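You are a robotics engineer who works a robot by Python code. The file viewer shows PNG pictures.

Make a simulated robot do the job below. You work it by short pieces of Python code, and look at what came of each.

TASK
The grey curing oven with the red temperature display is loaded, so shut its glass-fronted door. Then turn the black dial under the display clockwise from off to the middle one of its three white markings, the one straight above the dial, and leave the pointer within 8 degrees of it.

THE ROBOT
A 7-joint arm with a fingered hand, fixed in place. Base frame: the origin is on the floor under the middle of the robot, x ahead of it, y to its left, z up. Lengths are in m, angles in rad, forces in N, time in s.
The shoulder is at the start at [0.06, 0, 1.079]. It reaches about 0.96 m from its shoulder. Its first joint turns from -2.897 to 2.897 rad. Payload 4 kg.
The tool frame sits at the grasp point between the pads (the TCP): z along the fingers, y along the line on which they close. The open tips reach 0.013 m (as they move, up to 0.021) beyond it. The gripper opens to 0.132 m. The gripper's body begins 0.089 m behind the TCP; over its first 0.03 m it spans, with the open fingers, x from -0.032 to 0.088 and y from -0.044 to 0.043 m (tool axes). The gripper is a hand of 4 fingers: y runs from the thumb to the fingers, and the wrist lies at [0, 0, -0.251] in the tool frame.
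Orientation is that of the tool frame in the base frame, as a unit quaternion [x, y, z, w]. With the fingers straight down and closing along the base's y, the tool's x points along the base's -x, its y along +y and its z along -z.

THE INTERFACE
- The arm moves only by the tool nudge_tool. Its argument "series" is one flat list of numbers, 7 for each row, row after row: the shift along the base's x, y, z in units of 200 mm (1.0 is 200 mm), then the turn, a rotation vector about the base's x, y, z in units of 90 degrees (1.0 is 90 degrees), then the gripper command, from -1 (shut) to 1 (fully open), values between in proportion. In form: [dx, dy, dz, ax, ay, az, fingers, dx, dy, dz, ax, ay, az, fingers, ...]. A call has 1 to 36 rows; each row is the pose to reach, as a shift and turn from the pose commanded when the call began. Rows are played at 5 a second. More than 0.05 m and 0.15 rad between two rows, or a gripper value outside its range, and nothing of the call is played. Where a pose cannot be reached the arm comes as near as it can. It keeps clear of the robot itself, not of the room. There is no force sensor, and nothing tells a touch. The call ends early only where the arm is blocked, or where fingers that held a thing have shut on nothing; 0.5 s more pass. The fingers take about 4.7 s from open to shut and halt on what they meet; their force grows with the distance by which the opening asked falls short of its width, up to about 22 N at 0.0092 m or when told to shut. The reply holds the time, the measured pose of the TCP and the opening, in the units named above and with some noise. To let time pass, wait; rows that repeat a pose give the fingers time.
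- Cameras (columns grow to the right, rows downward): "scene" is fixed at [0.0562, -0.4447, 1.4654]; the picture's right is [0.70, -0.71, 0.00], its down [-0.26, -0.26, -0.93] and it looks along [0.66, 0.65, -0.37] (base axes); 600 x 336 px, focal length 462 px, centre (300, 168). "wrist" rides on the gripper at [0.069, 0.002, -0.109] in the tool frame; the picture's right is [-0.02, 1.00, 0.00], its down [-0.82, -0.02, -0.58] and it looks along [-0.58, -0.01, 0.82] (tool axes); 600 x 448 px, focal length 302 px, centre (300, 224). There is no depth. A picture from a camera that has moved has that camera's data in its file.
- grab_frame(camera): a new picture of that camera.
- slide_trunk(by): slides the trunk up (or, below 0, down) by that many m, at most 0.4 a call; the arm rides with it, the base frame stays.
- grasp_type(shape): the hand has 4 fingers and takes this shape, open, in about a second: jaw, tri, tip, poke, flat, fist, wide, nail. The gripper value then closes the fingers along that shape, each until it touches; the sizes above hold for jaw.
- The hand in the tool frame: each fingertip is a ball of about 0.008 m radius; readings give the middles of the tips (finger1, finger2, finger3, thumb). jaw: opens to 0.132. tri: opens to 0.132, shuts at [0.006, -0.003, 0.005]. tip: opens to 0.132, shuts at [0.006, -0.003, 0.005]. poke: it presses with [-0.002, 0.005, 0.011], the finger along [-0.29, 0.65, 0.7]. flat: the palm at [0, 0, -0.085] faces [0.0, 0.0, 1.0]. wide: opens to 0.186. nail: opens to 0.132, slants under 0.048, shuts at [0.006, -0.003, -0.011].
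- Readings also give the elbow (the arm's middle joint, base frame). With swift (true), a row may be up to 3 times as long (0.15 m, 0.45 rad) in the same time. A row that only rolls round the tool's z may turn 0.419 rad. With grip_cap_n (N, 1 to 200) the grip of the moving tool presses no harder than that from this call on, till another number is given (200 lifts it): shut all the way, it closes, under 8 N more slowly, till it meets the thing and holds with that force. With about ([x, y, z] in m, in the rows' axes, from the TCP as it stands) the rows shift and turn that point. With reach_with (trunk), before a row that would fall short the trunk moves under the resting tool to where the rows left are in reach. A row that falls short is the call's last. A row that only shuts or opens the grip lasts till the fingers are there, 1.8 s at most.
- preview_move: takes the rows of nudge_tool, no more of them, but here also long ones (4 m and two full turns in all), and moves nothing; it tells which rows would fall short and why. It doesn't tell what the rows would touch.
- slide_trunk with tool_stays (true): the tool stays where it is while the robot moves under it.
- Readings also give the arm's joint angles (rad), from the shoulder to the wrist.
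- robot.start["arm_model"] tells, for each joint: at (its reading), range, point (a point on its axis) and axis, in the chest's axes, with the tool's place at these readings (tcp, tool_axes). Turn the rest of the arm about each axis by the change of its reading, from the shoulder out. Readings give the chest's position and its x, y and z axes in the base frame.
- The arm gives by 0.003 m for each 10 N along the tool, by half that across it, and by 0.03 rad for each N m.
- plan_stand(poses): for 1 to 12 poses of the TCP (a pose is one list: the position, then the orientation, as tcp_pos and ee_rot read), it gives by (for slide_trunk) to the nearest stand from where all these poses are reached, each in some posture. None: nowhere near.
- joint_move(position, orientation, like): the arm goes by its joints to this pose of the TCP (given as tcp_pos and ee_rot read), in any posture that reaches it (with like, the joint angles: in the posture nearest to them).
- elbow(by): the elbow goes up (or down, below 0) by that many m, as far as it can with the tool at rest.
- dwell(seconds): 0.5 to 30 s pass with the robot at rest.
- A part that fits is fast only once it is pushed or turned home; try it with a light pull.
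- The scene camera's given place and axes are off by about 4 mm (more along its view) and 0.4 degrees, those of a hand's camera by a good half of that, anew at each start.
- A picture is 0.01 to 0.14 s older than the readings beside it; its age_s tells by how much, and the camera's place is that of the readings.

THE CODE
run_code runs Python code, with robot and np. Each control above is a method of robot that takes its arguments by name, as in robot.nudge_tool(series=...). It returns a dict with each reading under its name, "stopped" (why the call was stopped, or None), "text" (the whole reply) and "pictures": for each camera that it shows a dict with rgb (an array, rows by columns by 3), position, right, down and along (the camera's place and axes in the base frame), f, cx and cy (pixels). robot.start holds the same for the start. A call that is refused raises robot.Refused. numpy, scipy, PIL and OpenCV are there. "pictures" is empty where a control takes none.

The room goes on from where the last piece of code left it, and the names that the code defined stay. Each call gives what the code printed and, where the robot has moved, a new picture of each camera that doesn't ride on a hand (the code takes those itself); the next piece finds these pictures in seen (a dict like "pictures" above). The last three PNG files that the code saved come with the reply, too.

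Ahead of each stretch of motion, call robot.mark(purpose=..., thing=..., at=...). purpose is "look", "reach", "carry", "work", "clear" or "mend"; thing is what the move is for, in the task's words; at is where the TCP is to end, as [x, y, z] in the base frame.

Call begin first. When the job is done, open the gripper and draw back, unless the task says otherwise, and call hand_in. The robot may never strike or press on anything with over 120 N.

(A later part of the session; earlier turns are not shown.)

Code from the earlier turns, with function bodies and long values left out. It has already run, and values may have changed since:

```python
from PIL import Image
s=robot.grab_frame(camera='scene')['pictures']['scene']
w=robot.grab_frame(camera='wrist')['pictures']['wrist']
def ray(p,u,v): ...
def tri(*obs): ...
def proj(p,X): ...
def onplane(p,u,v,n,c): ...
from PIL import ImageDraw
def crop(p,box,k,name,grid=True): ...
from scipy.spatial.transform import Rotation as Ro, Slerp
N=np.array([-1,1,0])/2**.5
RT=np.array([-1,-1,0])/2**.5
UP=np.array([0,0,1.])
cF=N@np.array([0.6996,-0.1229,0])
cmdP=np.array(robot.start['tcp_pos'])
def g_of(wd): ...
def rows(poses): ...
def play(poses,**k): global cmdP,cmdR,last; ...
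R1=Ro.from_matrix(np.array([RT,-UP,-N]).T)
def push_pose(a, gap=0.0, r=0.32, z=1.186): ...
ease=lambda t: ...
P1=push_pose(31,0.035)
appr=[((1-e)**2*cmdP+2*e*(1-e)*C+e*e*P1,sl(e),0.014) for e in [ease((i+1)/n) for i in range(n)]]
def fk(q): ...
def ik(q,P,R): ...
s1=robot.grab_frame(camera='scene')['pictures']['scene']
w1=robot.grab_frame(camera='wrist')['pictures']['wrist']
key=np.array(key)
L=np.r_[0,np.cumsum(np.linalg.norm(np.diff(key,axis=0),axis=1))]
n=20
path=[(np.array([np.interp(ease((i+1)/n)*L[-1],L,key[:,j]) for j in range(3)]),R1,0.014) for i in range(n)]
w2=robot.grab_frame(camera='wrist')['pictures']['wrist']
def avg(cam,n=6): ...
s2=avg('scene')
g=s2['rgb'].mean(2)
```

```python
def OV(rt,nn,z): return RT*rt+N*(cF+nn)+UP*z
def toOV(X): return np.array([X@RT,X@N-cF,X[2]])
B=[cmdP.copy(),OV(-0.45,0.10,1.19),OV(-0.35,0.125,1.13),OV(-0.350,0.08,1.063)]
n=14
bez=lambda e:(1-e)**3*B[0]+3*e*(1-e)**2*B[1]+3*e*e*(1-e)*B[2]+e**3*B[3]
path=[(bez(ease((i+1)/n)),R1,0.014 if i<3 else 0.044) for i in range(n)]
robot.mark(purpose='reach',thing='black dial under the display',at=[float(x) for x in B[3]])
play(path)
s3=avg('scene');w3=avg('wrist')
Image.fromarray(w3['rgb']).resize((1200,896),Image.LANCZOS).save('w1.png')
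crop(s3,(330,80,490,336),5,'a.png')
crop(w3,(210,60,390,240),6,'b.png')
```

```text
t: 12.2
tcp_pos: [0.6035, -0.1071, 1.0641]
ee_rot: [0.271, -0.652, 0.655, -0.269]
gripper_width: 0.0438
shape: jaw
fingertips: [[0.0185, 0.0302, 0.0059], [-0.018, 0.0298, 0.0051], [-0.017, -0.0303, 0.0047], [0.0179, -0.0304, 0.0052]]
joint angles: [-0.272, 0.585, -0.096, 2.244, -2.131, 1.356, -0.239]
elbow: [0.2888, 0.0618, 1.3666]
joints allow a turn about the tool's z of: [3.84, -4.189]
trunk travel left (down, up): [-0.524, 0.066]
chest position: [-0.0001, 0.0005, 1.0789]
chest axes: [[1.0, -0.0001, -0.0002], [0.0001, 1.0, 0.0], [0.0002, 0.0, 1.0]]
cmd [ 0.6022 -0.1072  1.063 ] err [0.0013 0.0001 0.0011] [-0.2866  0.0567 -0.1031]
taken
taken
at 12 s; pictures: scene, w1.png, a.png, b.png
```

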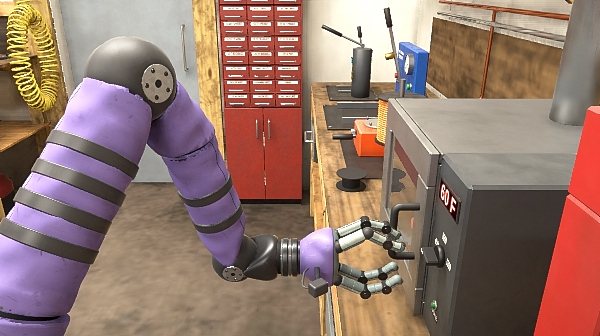

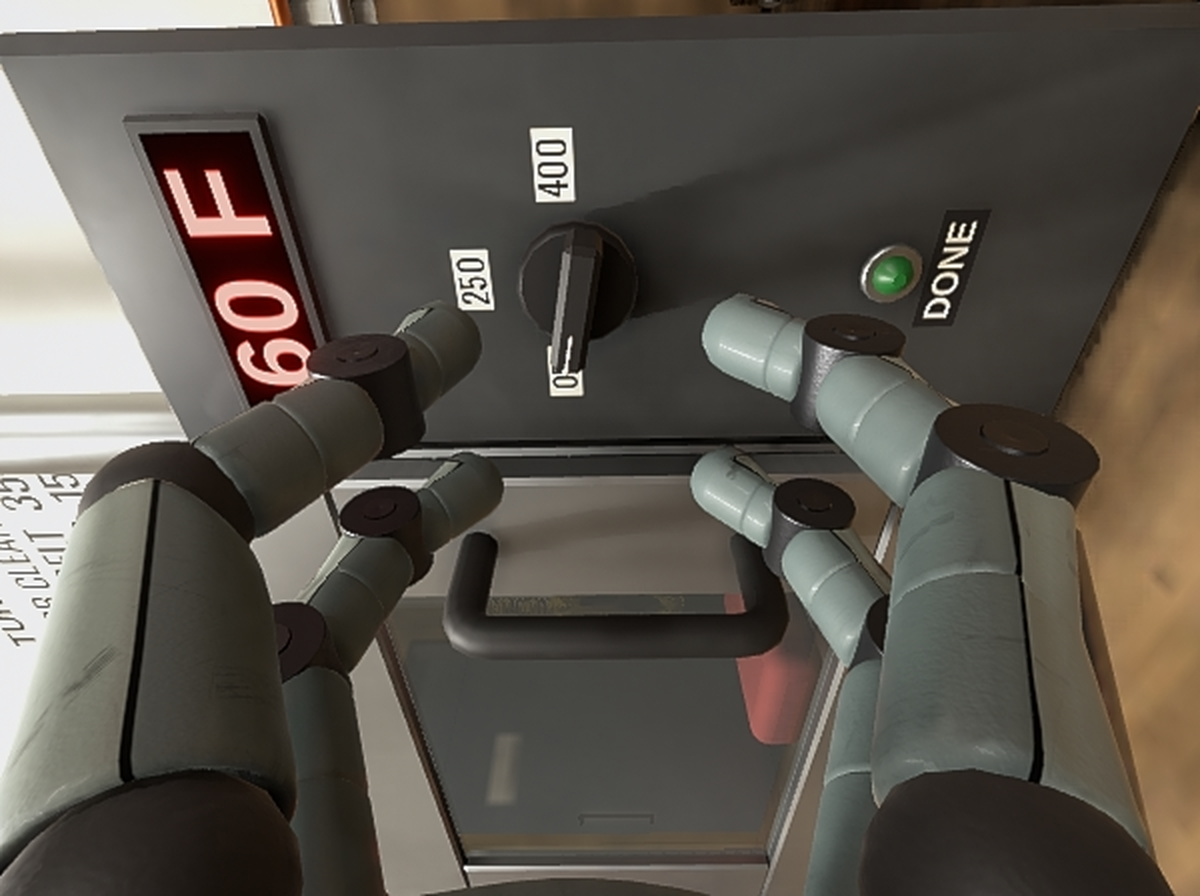

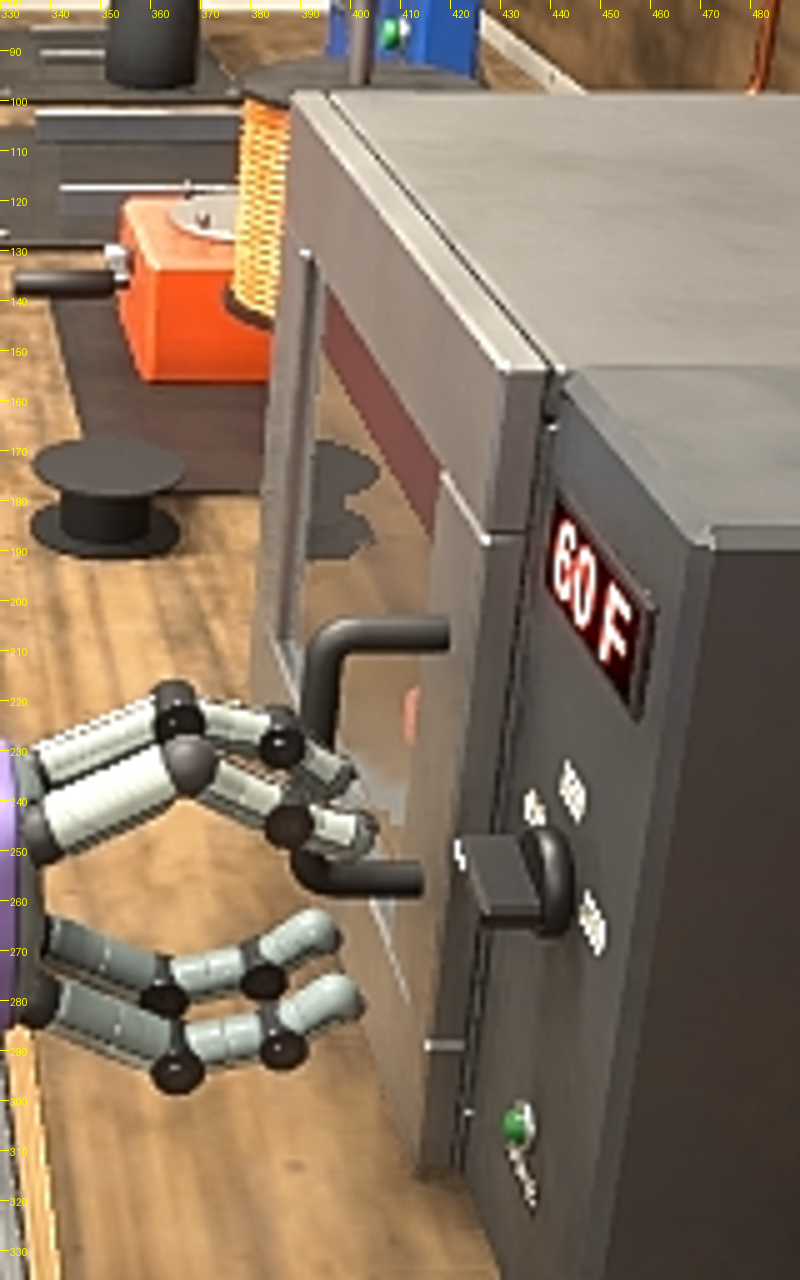

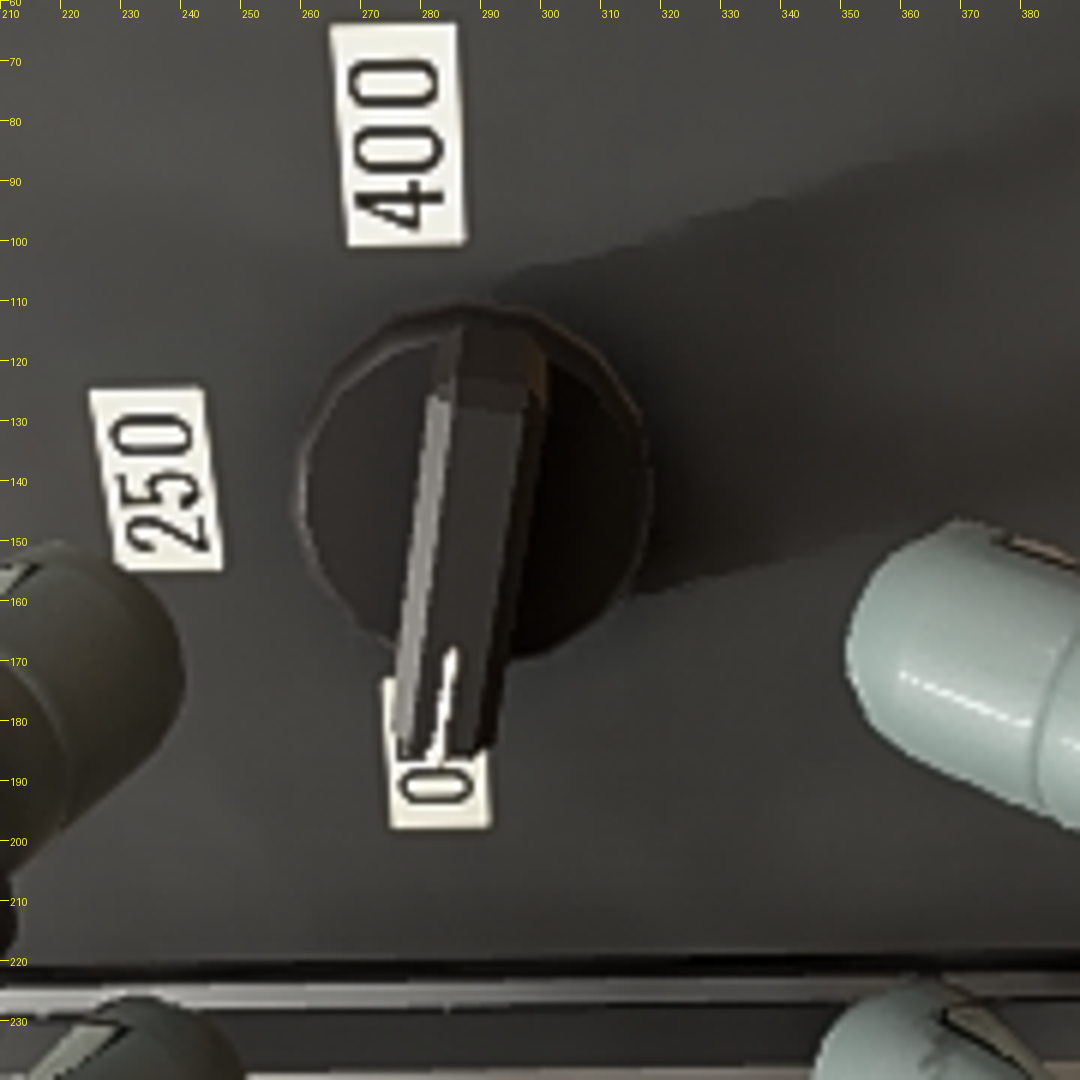

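```python
for n,a,b in [('400',(448.5,264.5),(276.7,83)),('250',(444.5,238.3),(236,140)),('0',(436.8,242.5),(282.7,186)),('green',(432.8,305),(446,137)),('ptr',(421.8,251),(283.8,177.5)),('bar r',(426.3,264.2),(291,128))]:
    X,e=tri((s3,*a),(w3,*b));print(n,toOV(X),e)
print('handle top root',[ (toOV(X),e) for X,e in [tri((w2,476,155),(w3,240,273))]])
print('display corner',[ (toOV(X),e) for X,e in [tri((s3,457,223.5),(w3,129,61))]])
for off in (0,0.003):
  print('off',off)
  for n,b,o in [('400',(276.7,83),0),('250',(236,140.3),0),('0',(282.7,185.7),0),('green ring',(445.5,136),0.002),('base top',(288.5,110.5),0.002),('base L',(258.8,143),0.005),('base R',(318.8,141),0.005),('base bot',(291,170.3),0.006),('ptr tip',(282.3,187),0.03),('ptr in',(285.2,168),0.03),('bar r',(291,128),0.03),('bar l',(284,184),0.03),('c1',(281.3,126),0.028),('c2',(275.5,183),0.028),('c3',(301,128),0.028),('c4',(292.5,184),0.028)]:
    print(n,toOV(onplane(w3,*b,N,cF+o+off)))
P=np.array(last['tcp_pos']);R=Ro.from_quat(last['ee_rot'])
im=Image.fromarray(w3['rgb']).resize((1800,1344),Image.BICUBIC);d=ImageDraw.Draw(im)
for t in last['fingertips']:
    X=P+R.apply(t);u=proj(w3,X)*3;r=0.008*302/((X-w3['position'])@w3['along'])*3
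    d.ellipse([u[0]-r,u[1]-r,u[0]+r,u[1]+r],outline='red')
im.crop((500,250,1300,900)).save('a.png')
import cv2
def rect(p,off,name,c=(-0.35,1.07),h=0.06,k=8000,lines=True):
    n=int(2*h*k);u=(np.arange(n)+.5)/k-h
    X=RT[None,None]*(c[0]+u)[None,:,None]+UP[None,None]*(c[1]-u)[:,None,None]+N*(cF+off)-p['position']
    z=X@p['along'];mx=p['cx']+p['f']*(X@p['right'])/z-.5;my=p['cy']+p['f']*(X@p['down'])/z-.5
    a=cv2.remap(p['rgb'],mx.astype('f'),my.astype('f'),cv2.INTER_CUBIC)
    a=(255*(a/255.)**0.65).astype(np.uint8)
    im=Image.fromarray(a);d=ImageDraw.Draw(im)
    if lines:d.line([(n/2,0),(n/2,n)],fill='cyan');d.line([(0,n/2),(n,n/2)],fill='cyan')
    im.save(name);return a
rect(w3,0.0,'b.png');_=rect(w3,0.03,'c.png')
```

```text
400 [-0.3144  0.0023  1.074 ] [0.002, 0.002]
250 [-0.3461  0.0029  1.1011] [0.0027, 0.0027]
0 [-0.3793  0.0024  1.0736] [0.0027, 0.0027]
green [-0.3474  0.0054  0.9721] [0.0009, 0.0009]
ptr [-0.3584  0.0317  1.0706] [0.0026, 0.0026]
bar r [-0.3303  0.031   1.0651] [0.0029, 0.0029]
handle top root [(array([-0.4421,  0.0235,  1.1106]), [0.0011, 0.0011])]
display corner [(array([-0.301 ,  0.0047,  1.1518]), [0.0028, 0.0028])]
off 0
400 [-0.3161  0.      1.0757]
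250 [-0.3492  0.      1.104 ]
0 [-0.3825  0.      1.0758]
green ring [-0.3484  0.002   0.9717]
base top [-0.331   0.002   1.0695]
base L [-0.3495  0.005   1.0888]
base R [-0.349   0.005   1.0513]
base bot [-0.368   0.006   1.0693]
ptr tip [-0.3674  0.03    1.0739]
ptr in [-0.3552  0.03    1.0715]
bar r [-0.3326  0.03    1.0674]
bar l [-0.3654  0.03    1.0727]
c1 [-0.332   0.028   1.0726]
c2 [-0.3657  0.028   1.0779]
c3 [-0.3333  0.028   1.0621]
c4 [-0.3666  0.028   1.0678]
off 0.003
400 [-0.3155  0.003   1.0755]
250 [-0.3482  0.003   1.1033]
0 [-0.3809  0.003   1.0756]
green ring [-0.3474  0.005   0.9731]
base top [-0.3302  0.005   1.0694]
base L [-0.3484  0.008   1.0884]
base R [-0.3479  0.008   1.0514]
base bot [-0.3666  0.009   1.0692]
ptr tip [-0.3658  0.033   1.0736]
ptr in [-0.3539  0.033   1.0714]
bar r [-0.3316  0.033   1.0673]
bar l [-0.3638  0.033   1.0725]
c1 [-0.3311  0.031   1.0724]
c2 [-0.3641  0.031   1.0776]
c3 [-0.3324  0.031   1.0621]
c4 [-0.365   0.031   1.0677]
at 12 s; pictures: a.png, b.png, c.png
```

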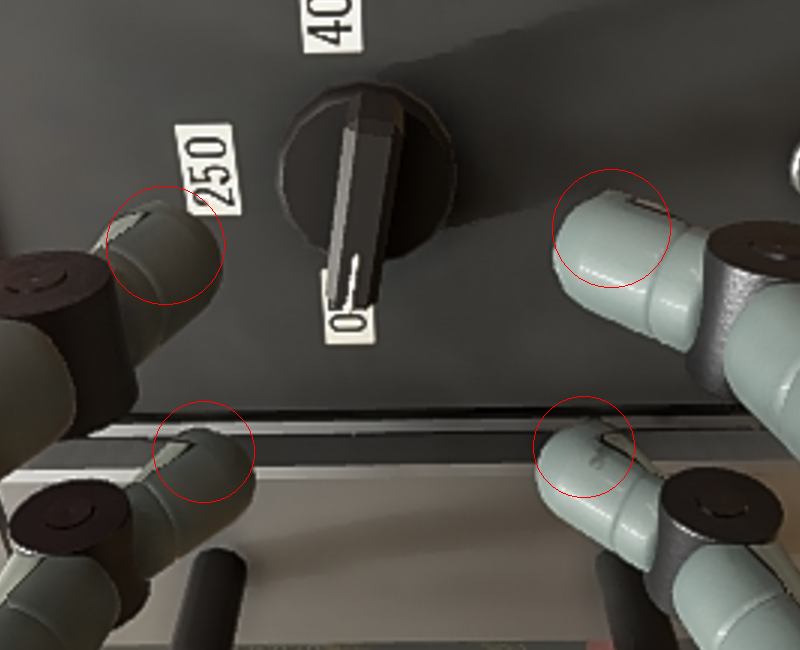

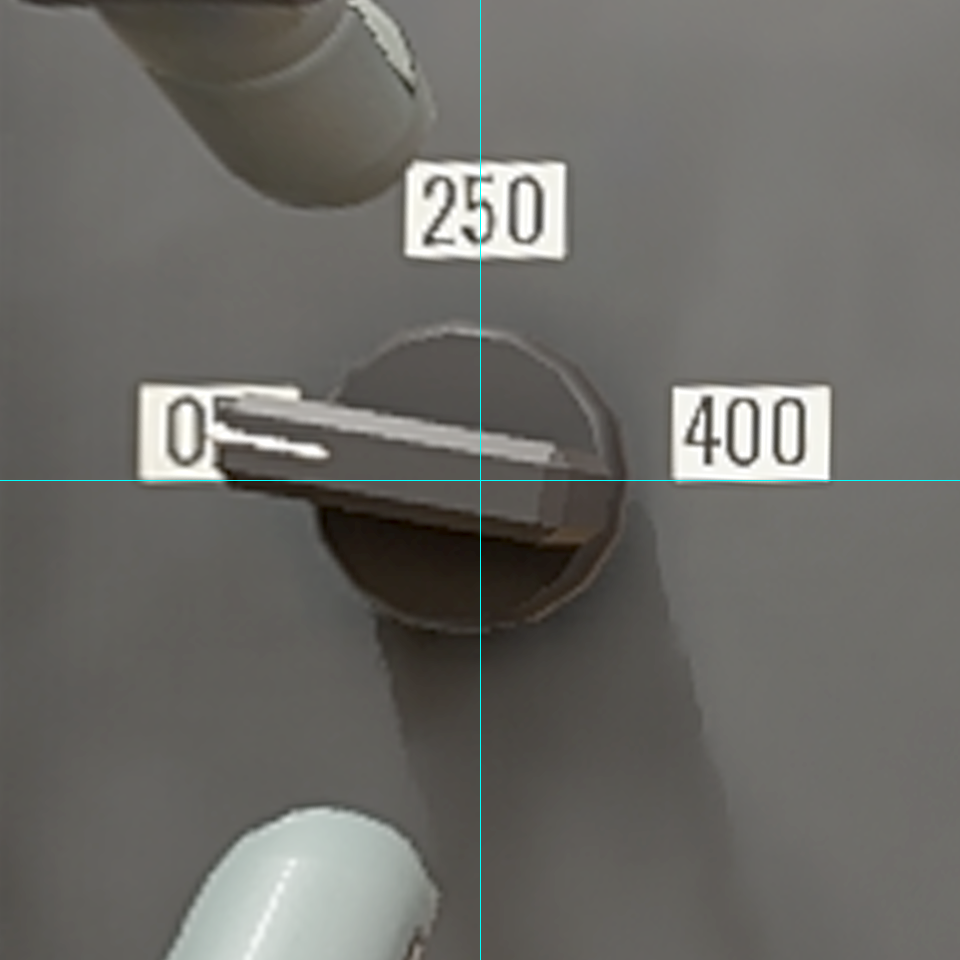

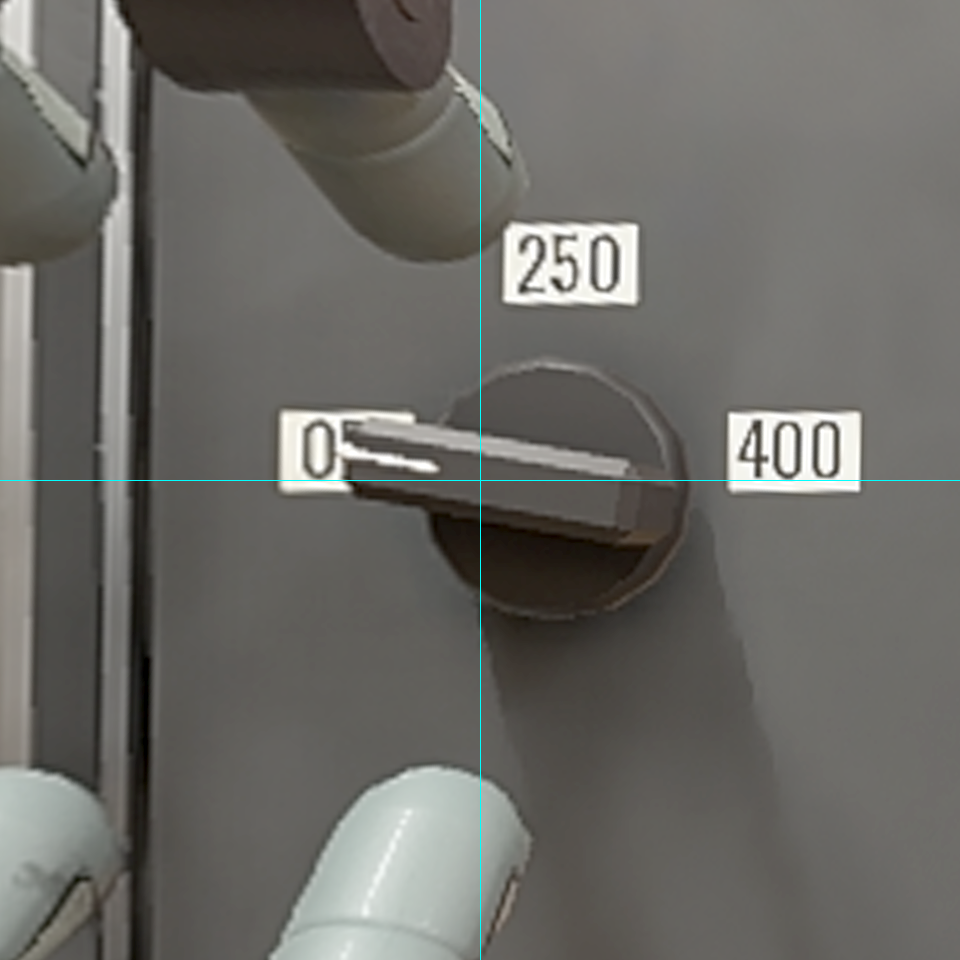

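```python
def overlay(p,box,k,name,rd):
    P=np.array(rd['tcp_pos']);R=Ro.from_quat(rd['ee_rot'])
    im=Image.fromarray((255*(p['rgb']/255.)**0.75).astype(np.uint8)).crop(box).resize(((box[2]-box[0])*k,(box[3]-box[1])*k),Image.BICUBIC);d=ImageDraw.Draw(im)
    for t in rd['fingertips']:
        X=P+R.apply(t);u=(proj(p,X)-box[:2])*k;r=0.008*p['f']/((X-p['position'])@p['along'])*k
        d.ellipse([u[0]-r,u[1]-r,u[0]+r,u[1]+r],outline='red')
    im.save(name)
overlay(s3,(350,210,460,305),11,'a.png',last)
_=rect(w3,0.02,'b.png',c=(-0.54,1.06),h=0.27,k=2000)
crop(w3,(130,130,470,330),4,'c.png')
print(w3['position'],Ro.from_quat(last['ee_rot']).inv().apply(w3['position']-np.array(last['tcp_pos'])))
```

```text
[ 0.4775 -0.0783  1.0616] [ 0.0689  0.0025 -0.1093]
at 12 s; pictures: a.png, b.png, c.png
```

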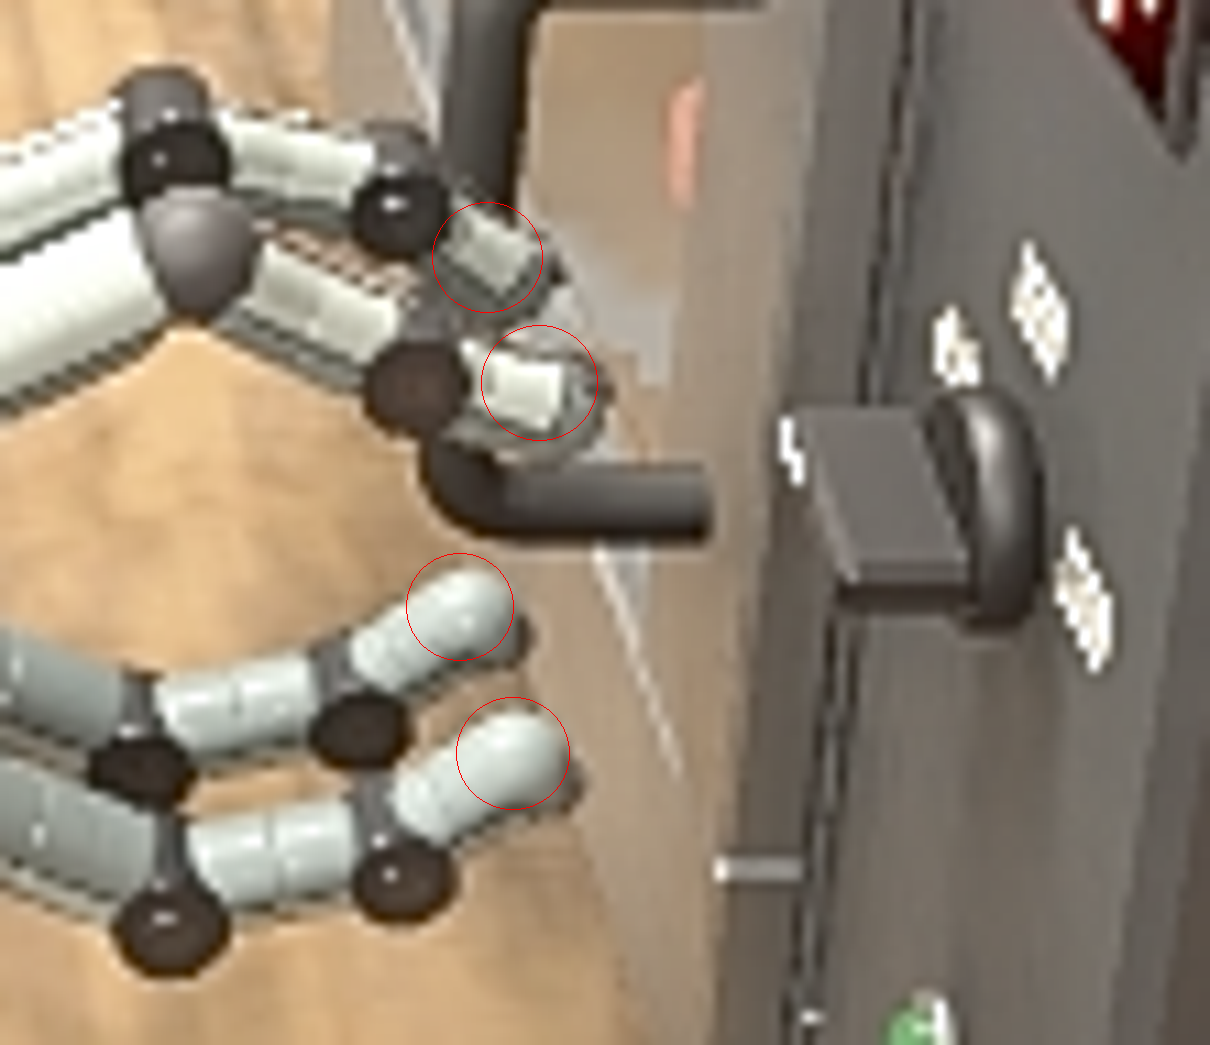

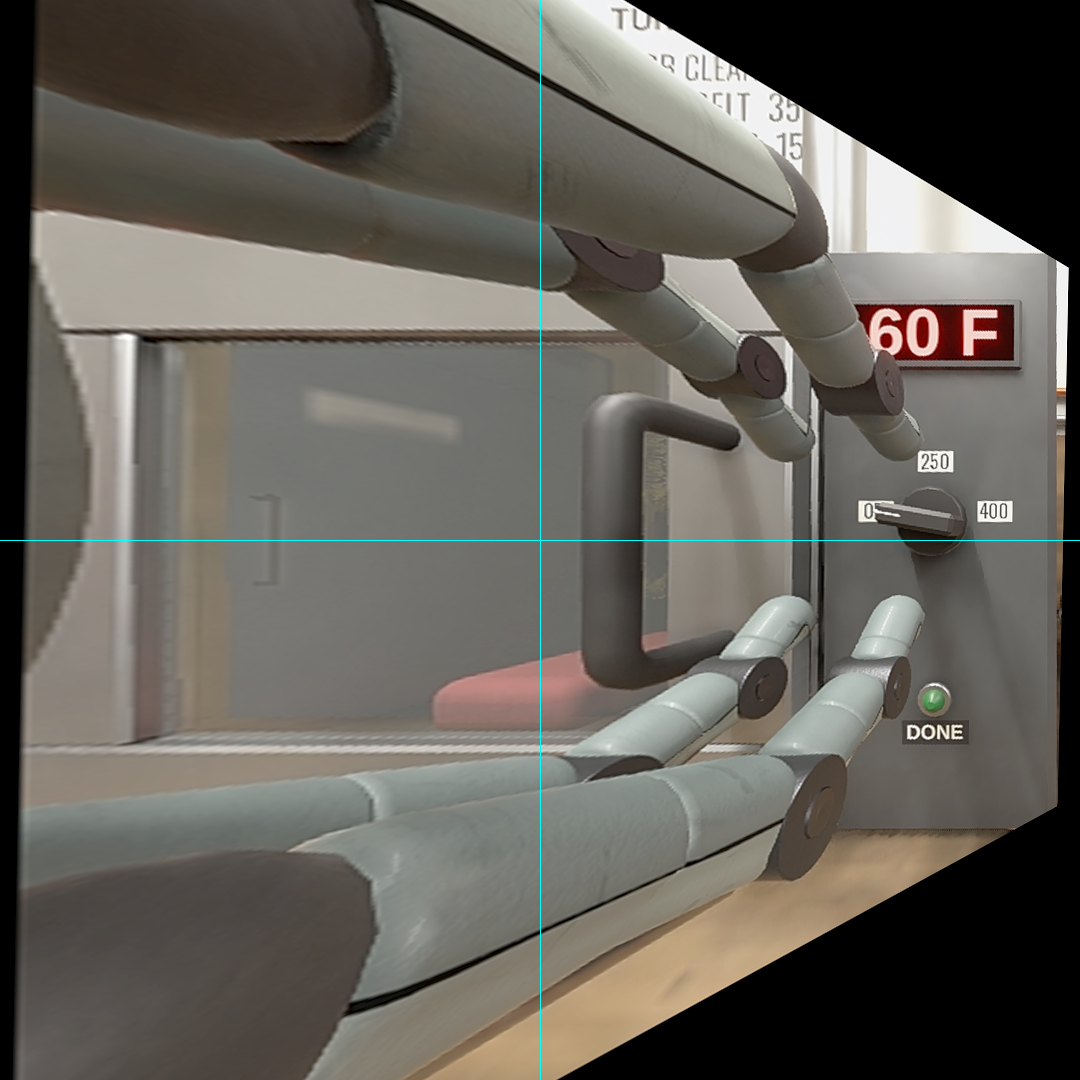

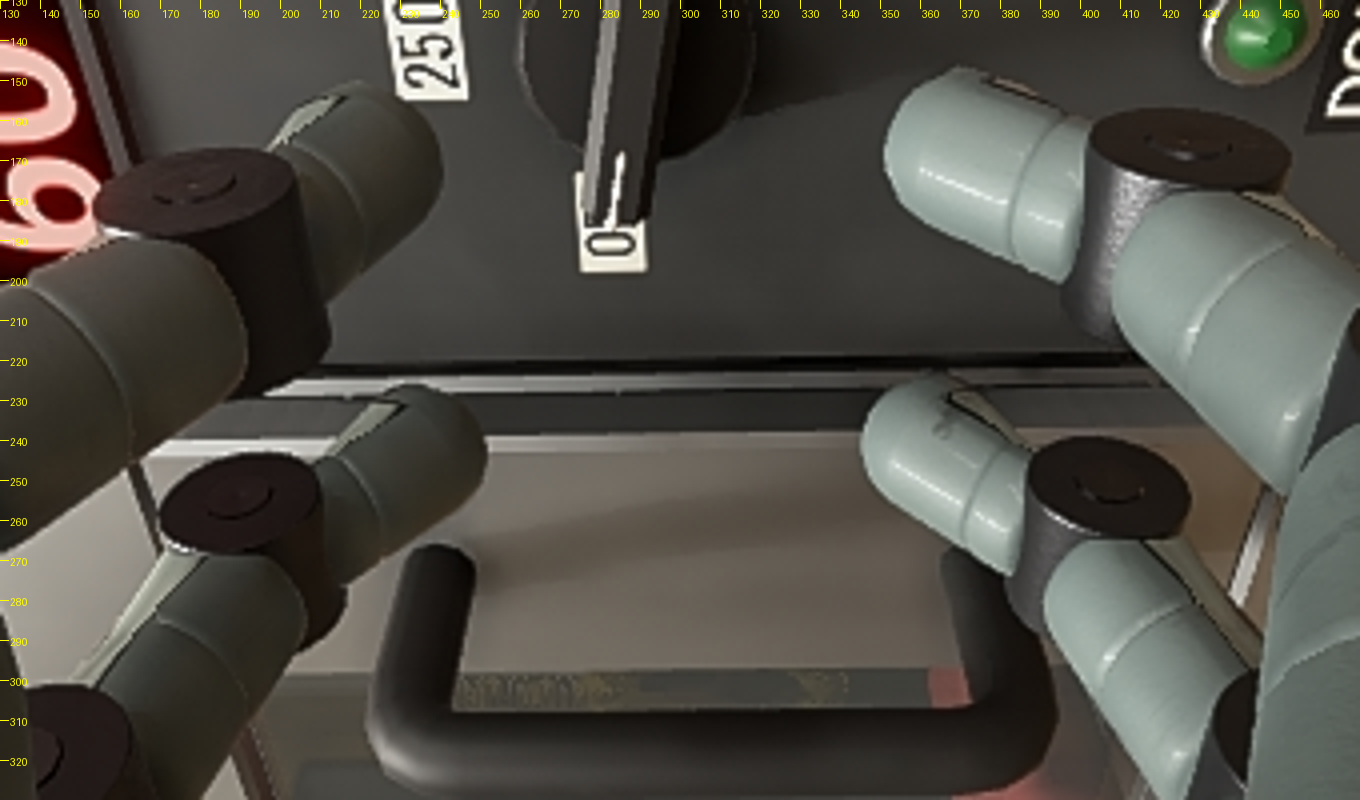

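```python
def Rroll(deg): return Ro.from_rotvec(-N*np.radians(deg))*R1
G=OV(-0.3455,0.0295,1.0695)
A=cmdP.copy();C=OV(-0.3455,0.06,1.0695)
n=8
path=[((1-e)**2*A+2*e*(1-e)*C+e*e*G,Rroll(10*min(1,e*1.4)),0.024) for e in [ease((i+1)/n) for i in range(n)]]
robot.mark(purpose='reach',thing='black dial under the display',at=[float(x) for x in G])
play(path)
s4=avg('scene');w4=avg('wrist')
overlay(s4,(370,215,460,290),12,'a.png',last)
overlay(w4,(200,110,400,300),5,'b.png',last)
_=rect(w4,0.0245,'c.png',c=(-0.3455,1.0695))
```

```text
t: 14.1
tcp_pos: [0.6349, -0.146, 1.0688]
ee_rot: [-0.214, 0.673, -0.629, 0.325]
gripper_width: 0.0241
shape: jaw
fingertips: [[0.0175, 0.0197, 0.0052], [-0.0176, 0.0186, 0.0053], [-0.0178, -0.02, 0.0046], [0.0185, -0.0199, 0.006]]
joint angles: [-0.178, 0.607, -0.115, 2.155, -2.222, 1.281, -0.089]
elbow: [0.2981, 0.037, 1.362]
joints allow a turn about the tool's z of: [4.014, -4.363]
trunk travel left (down, up): [-0.524, 0.066]
chest position: [-0.0001, 0.0005, 1.0789]
chest axes: [[1.0, -0.0001, -0.0002], [0.0001, 1.0, 0.0], [0.0002, 0.0, 1.0]]
cmd [ 0.6347 -0.1461  1.0695] err [ 0.0002  0.0001 -0.0007] [-0.3253  0.1195 -0.0357]
taken
taken
at 14 s; pictures: scene, a.png, b.png, c.png
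```

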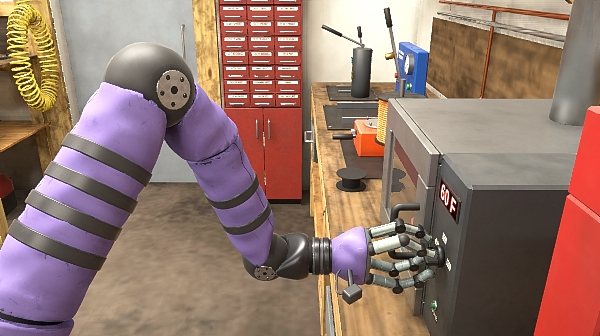

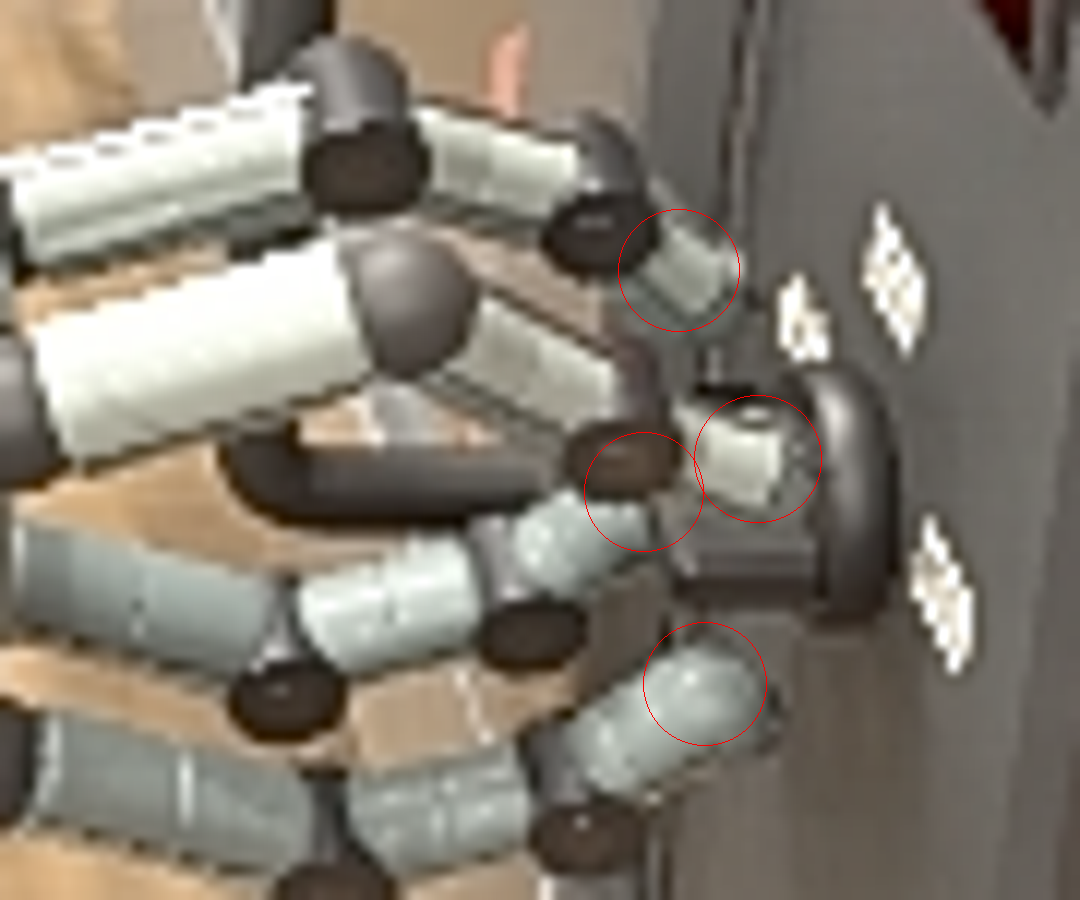

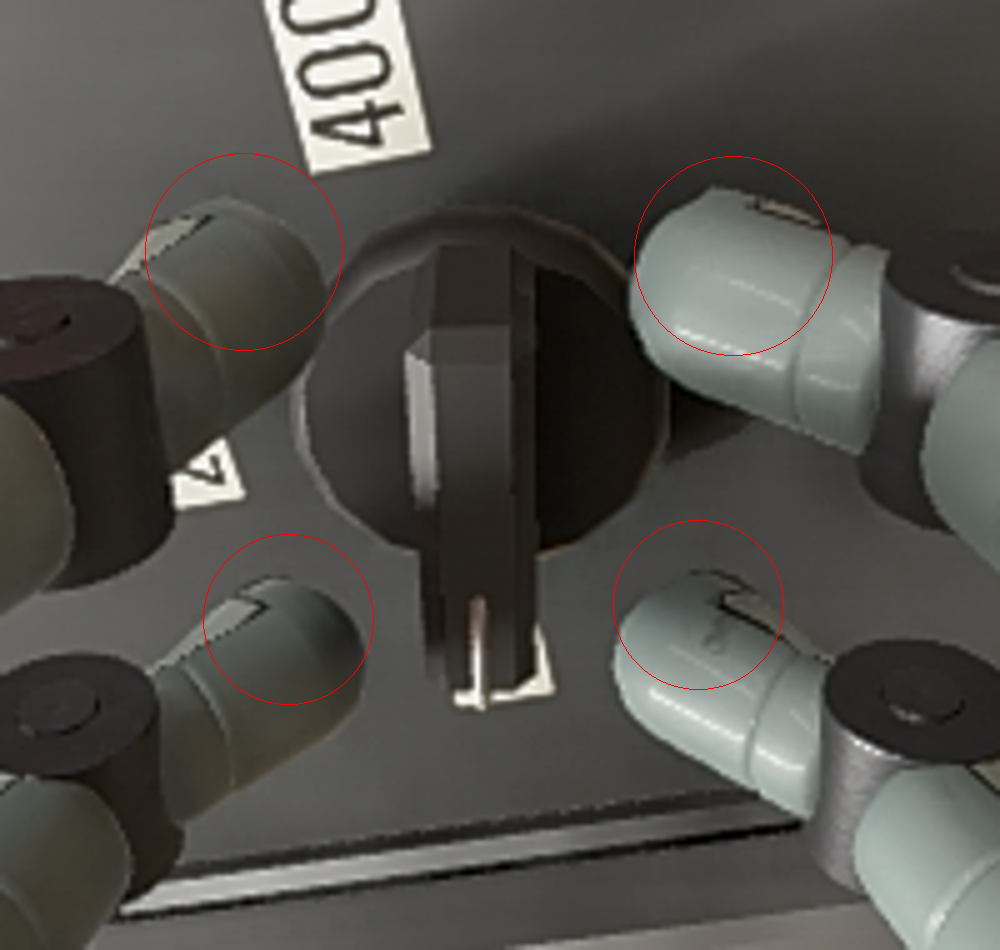

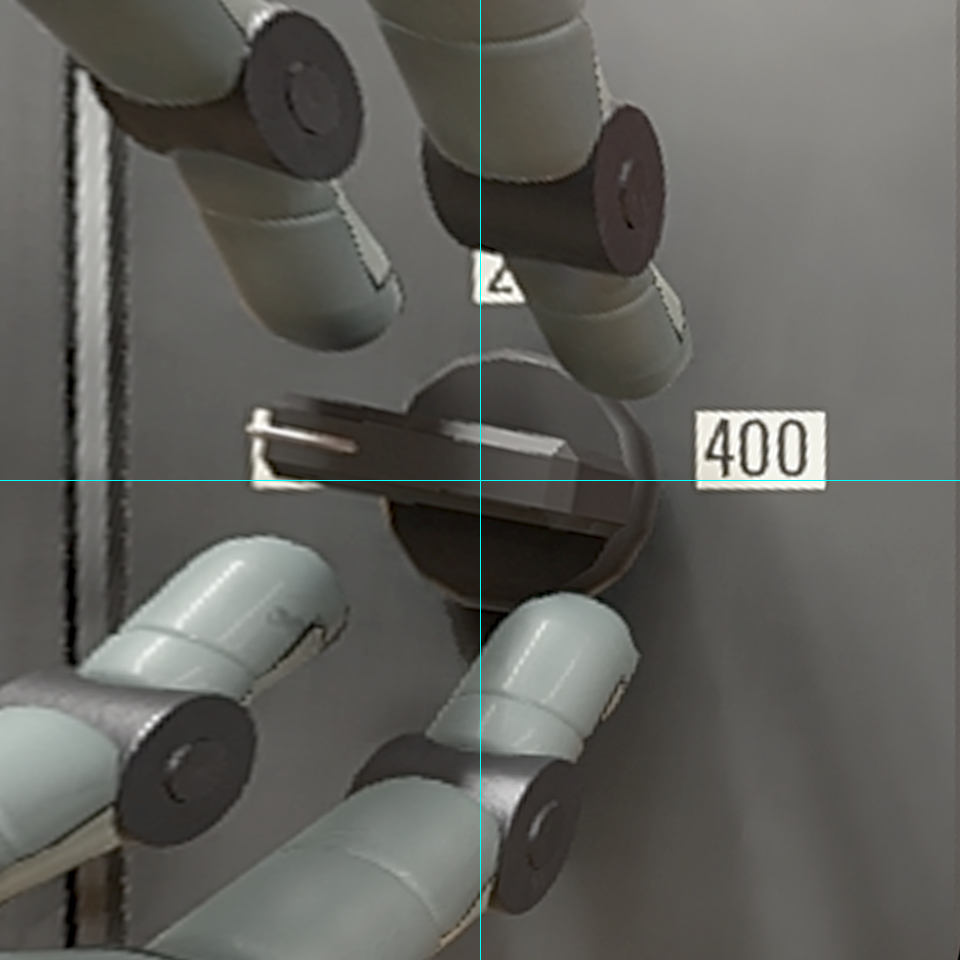

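```python
for n,a,b in [('400 c1',(267.8,101),(262.2,144.8)),('400 c2',(287.7,100.7),(286.6,140)),('ptr tip',(282.3,187),(295.8,252)),('ptr in',(285.2,168),(295.8,229)),('bar r',(291,128),(294.4,181.4)),('bar base',(292,114.8),(295.2,159))]:
    X,e=tri((w3,*a),(w4,*b));print(n,toOV(X),e)
G=OV(-0.3455,0.0295,1.070)
robot.mark(purpose='reach',thing='black dial under the display',at=[float(x) for x in G])
play([(G,Rroll(10),0.0)],grip_cap_n=15)
s5=avg('scene');w5=avg('wrist')
overlay(s5,(370,215,460,290),12,'a.png',last)
overlay(w5,(200,110,400,300),5,'b.png',last)
```

```text
400 c1 [-0.323   0.0114  1.0806] [0.0002, 0.0002]
400 c2 [-0.323   0.0115  1.0696] [0.0003, 0.0003]
ptr tip [-0.3624  0.0392  1.0733] [0.0002, 0.0002]
ptr in [-0.3521  0.0368  1.0713] [0.0002, 0.0002]
bar r [-0.3303  0.0369  1.0673] [0.0002, 0.0002]
bar base [-0.3285  0.0203  1.067 ] [0.0001, 0.0001]
t: 15.5
tcp_pos: [0.6359, -0.1466, 1.0705]
ee_rot: [-0.214, 0.673, -0.629, 0.325]
gripper_width: 0.0059
shape: jaw
fingertips: [[0.0181, 0.0106, 0.0053], [-0.0181, 0.0102, 0.0045], [-0.0186, -0.0098, 0.0049], [0.0197, -0.0097, 0.0046]]
joint angles: [-0.176, 0.606, -0.117, 2.152, -2.222, 1.278, -0.093]
elbow: [0.2981, 0.037, 1.362]
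joints allow a turn about the tool's z of: [4.014, -4.363]
trunk travel left (down, up): [-0.524, 0.066]
chest position: [0.0, 0.0006, 1.0789]
chest axes: [[1.0, -0.0001, -0.0003], [0.0001, 1.0, 0.0], [0.0003, 0.0, 1.0]]
cmd [ 0.6347 -0.1461  1.07  ] err [ 0.0012 -0.0005  0.0005] [-0.3253  0.1195 -0.0357]
taken
taken
at 16 s; pictures: scene, a.png, b.png
```

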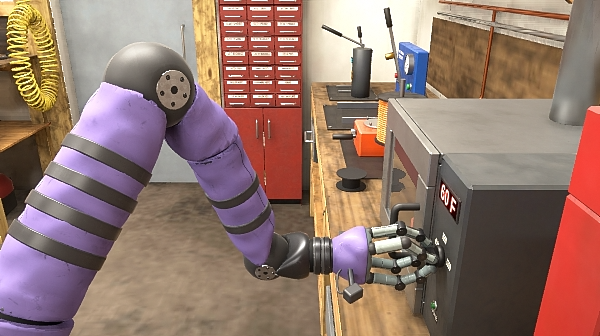

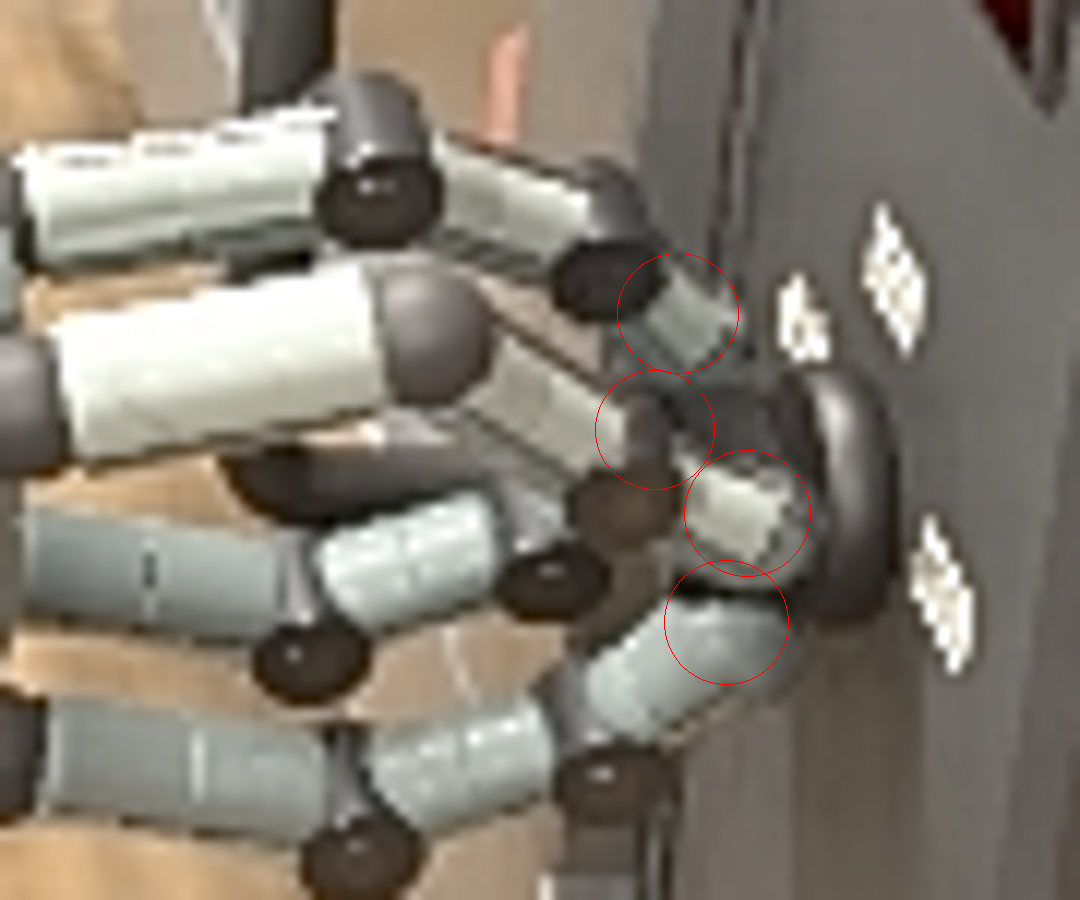

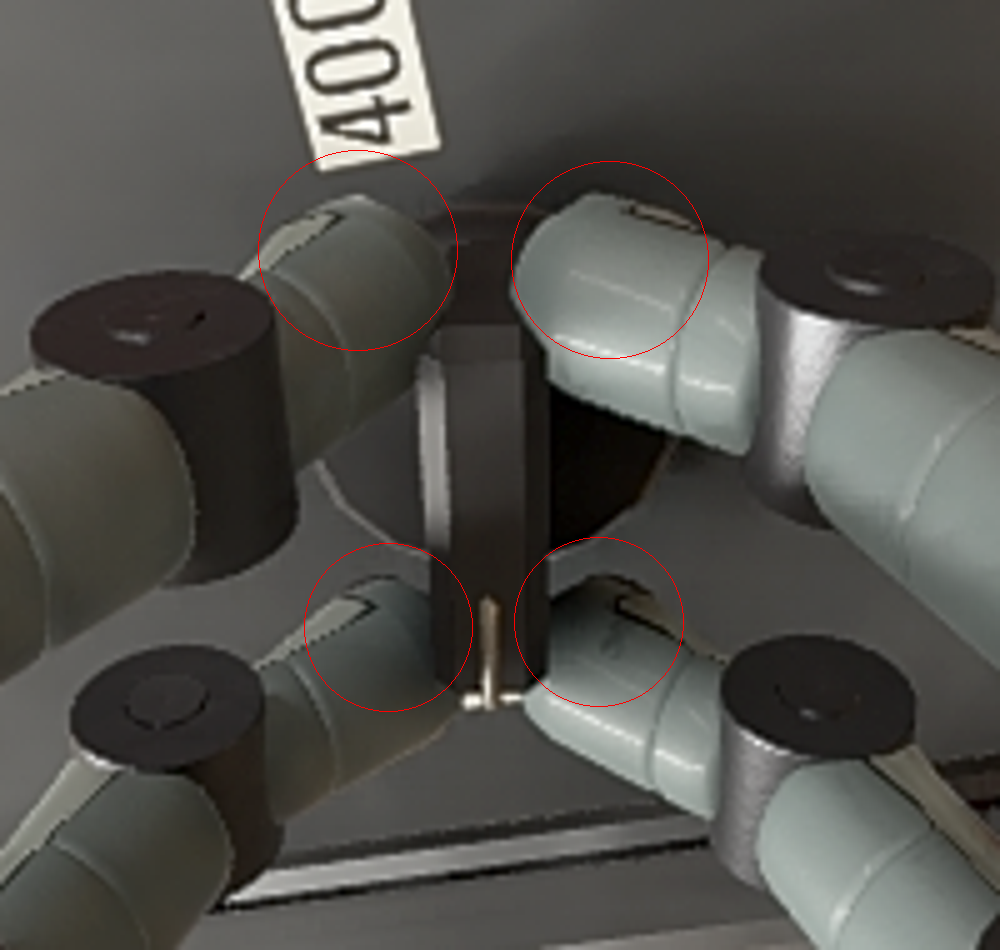

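```python
robot.mark(purpose='work',thing='black dial under the display',at=[float(x) for x in G])
n=15
play([(G,Rroll(10+80*ease((i+1)/n)),0.0) for i in range(n)])
s6=avg('scene');w6=avg('wrist')
crop(s6,(370,170,470,290),9,'a.png')
Image.fromarray(w6['rgb'][::-1,::-1]).resize((1200,896),Image.LANCZOS).save('b.png')
_=rect(w6,0.035,'c.png',c=(-0.3455,1.07))
```

```text
t: 18.8
tcp_pos: [0.6348, -0.1476, 1.0719]
ee_rot: [0.273, 0.652, -0.272, 0.653]
gripper_width: 0.006
shape: jaw
fingertips: [[0.0181, 0.0106, 0.0053], [-0.0181, 0.0102, 0.0045], [-0.0186, -0.0098, 0.0049], [0.018, -0.0089, 0.0047]]
joint angles: [0.014, 0.604, 0.11, 2.152, -2.251, 1.368, 1.232]
elbow: [0.3021, 0.0013, 1.3616]
joints allow a turn about the tool's z of: [2.618, -5.76]
trunk travel left (down, up): [-0.524, 0.066]
chest position: [-0.0005, 0.0006, 1.0789]
chest axes: [[1.0, -0.0001, 0.0002], [0.0001, 1.0, -0.0001], [-0.0002, 0.0001, 1.0]]
cmd [ 0.6347 -0.1461  1.07  ] err [ 0.0001 -0.0015  0.0019] [ 0.0439 -0.1059 -0.3332]
taken
taken
at 19 s; pictures: scene, a.png, b.png, c.png
```

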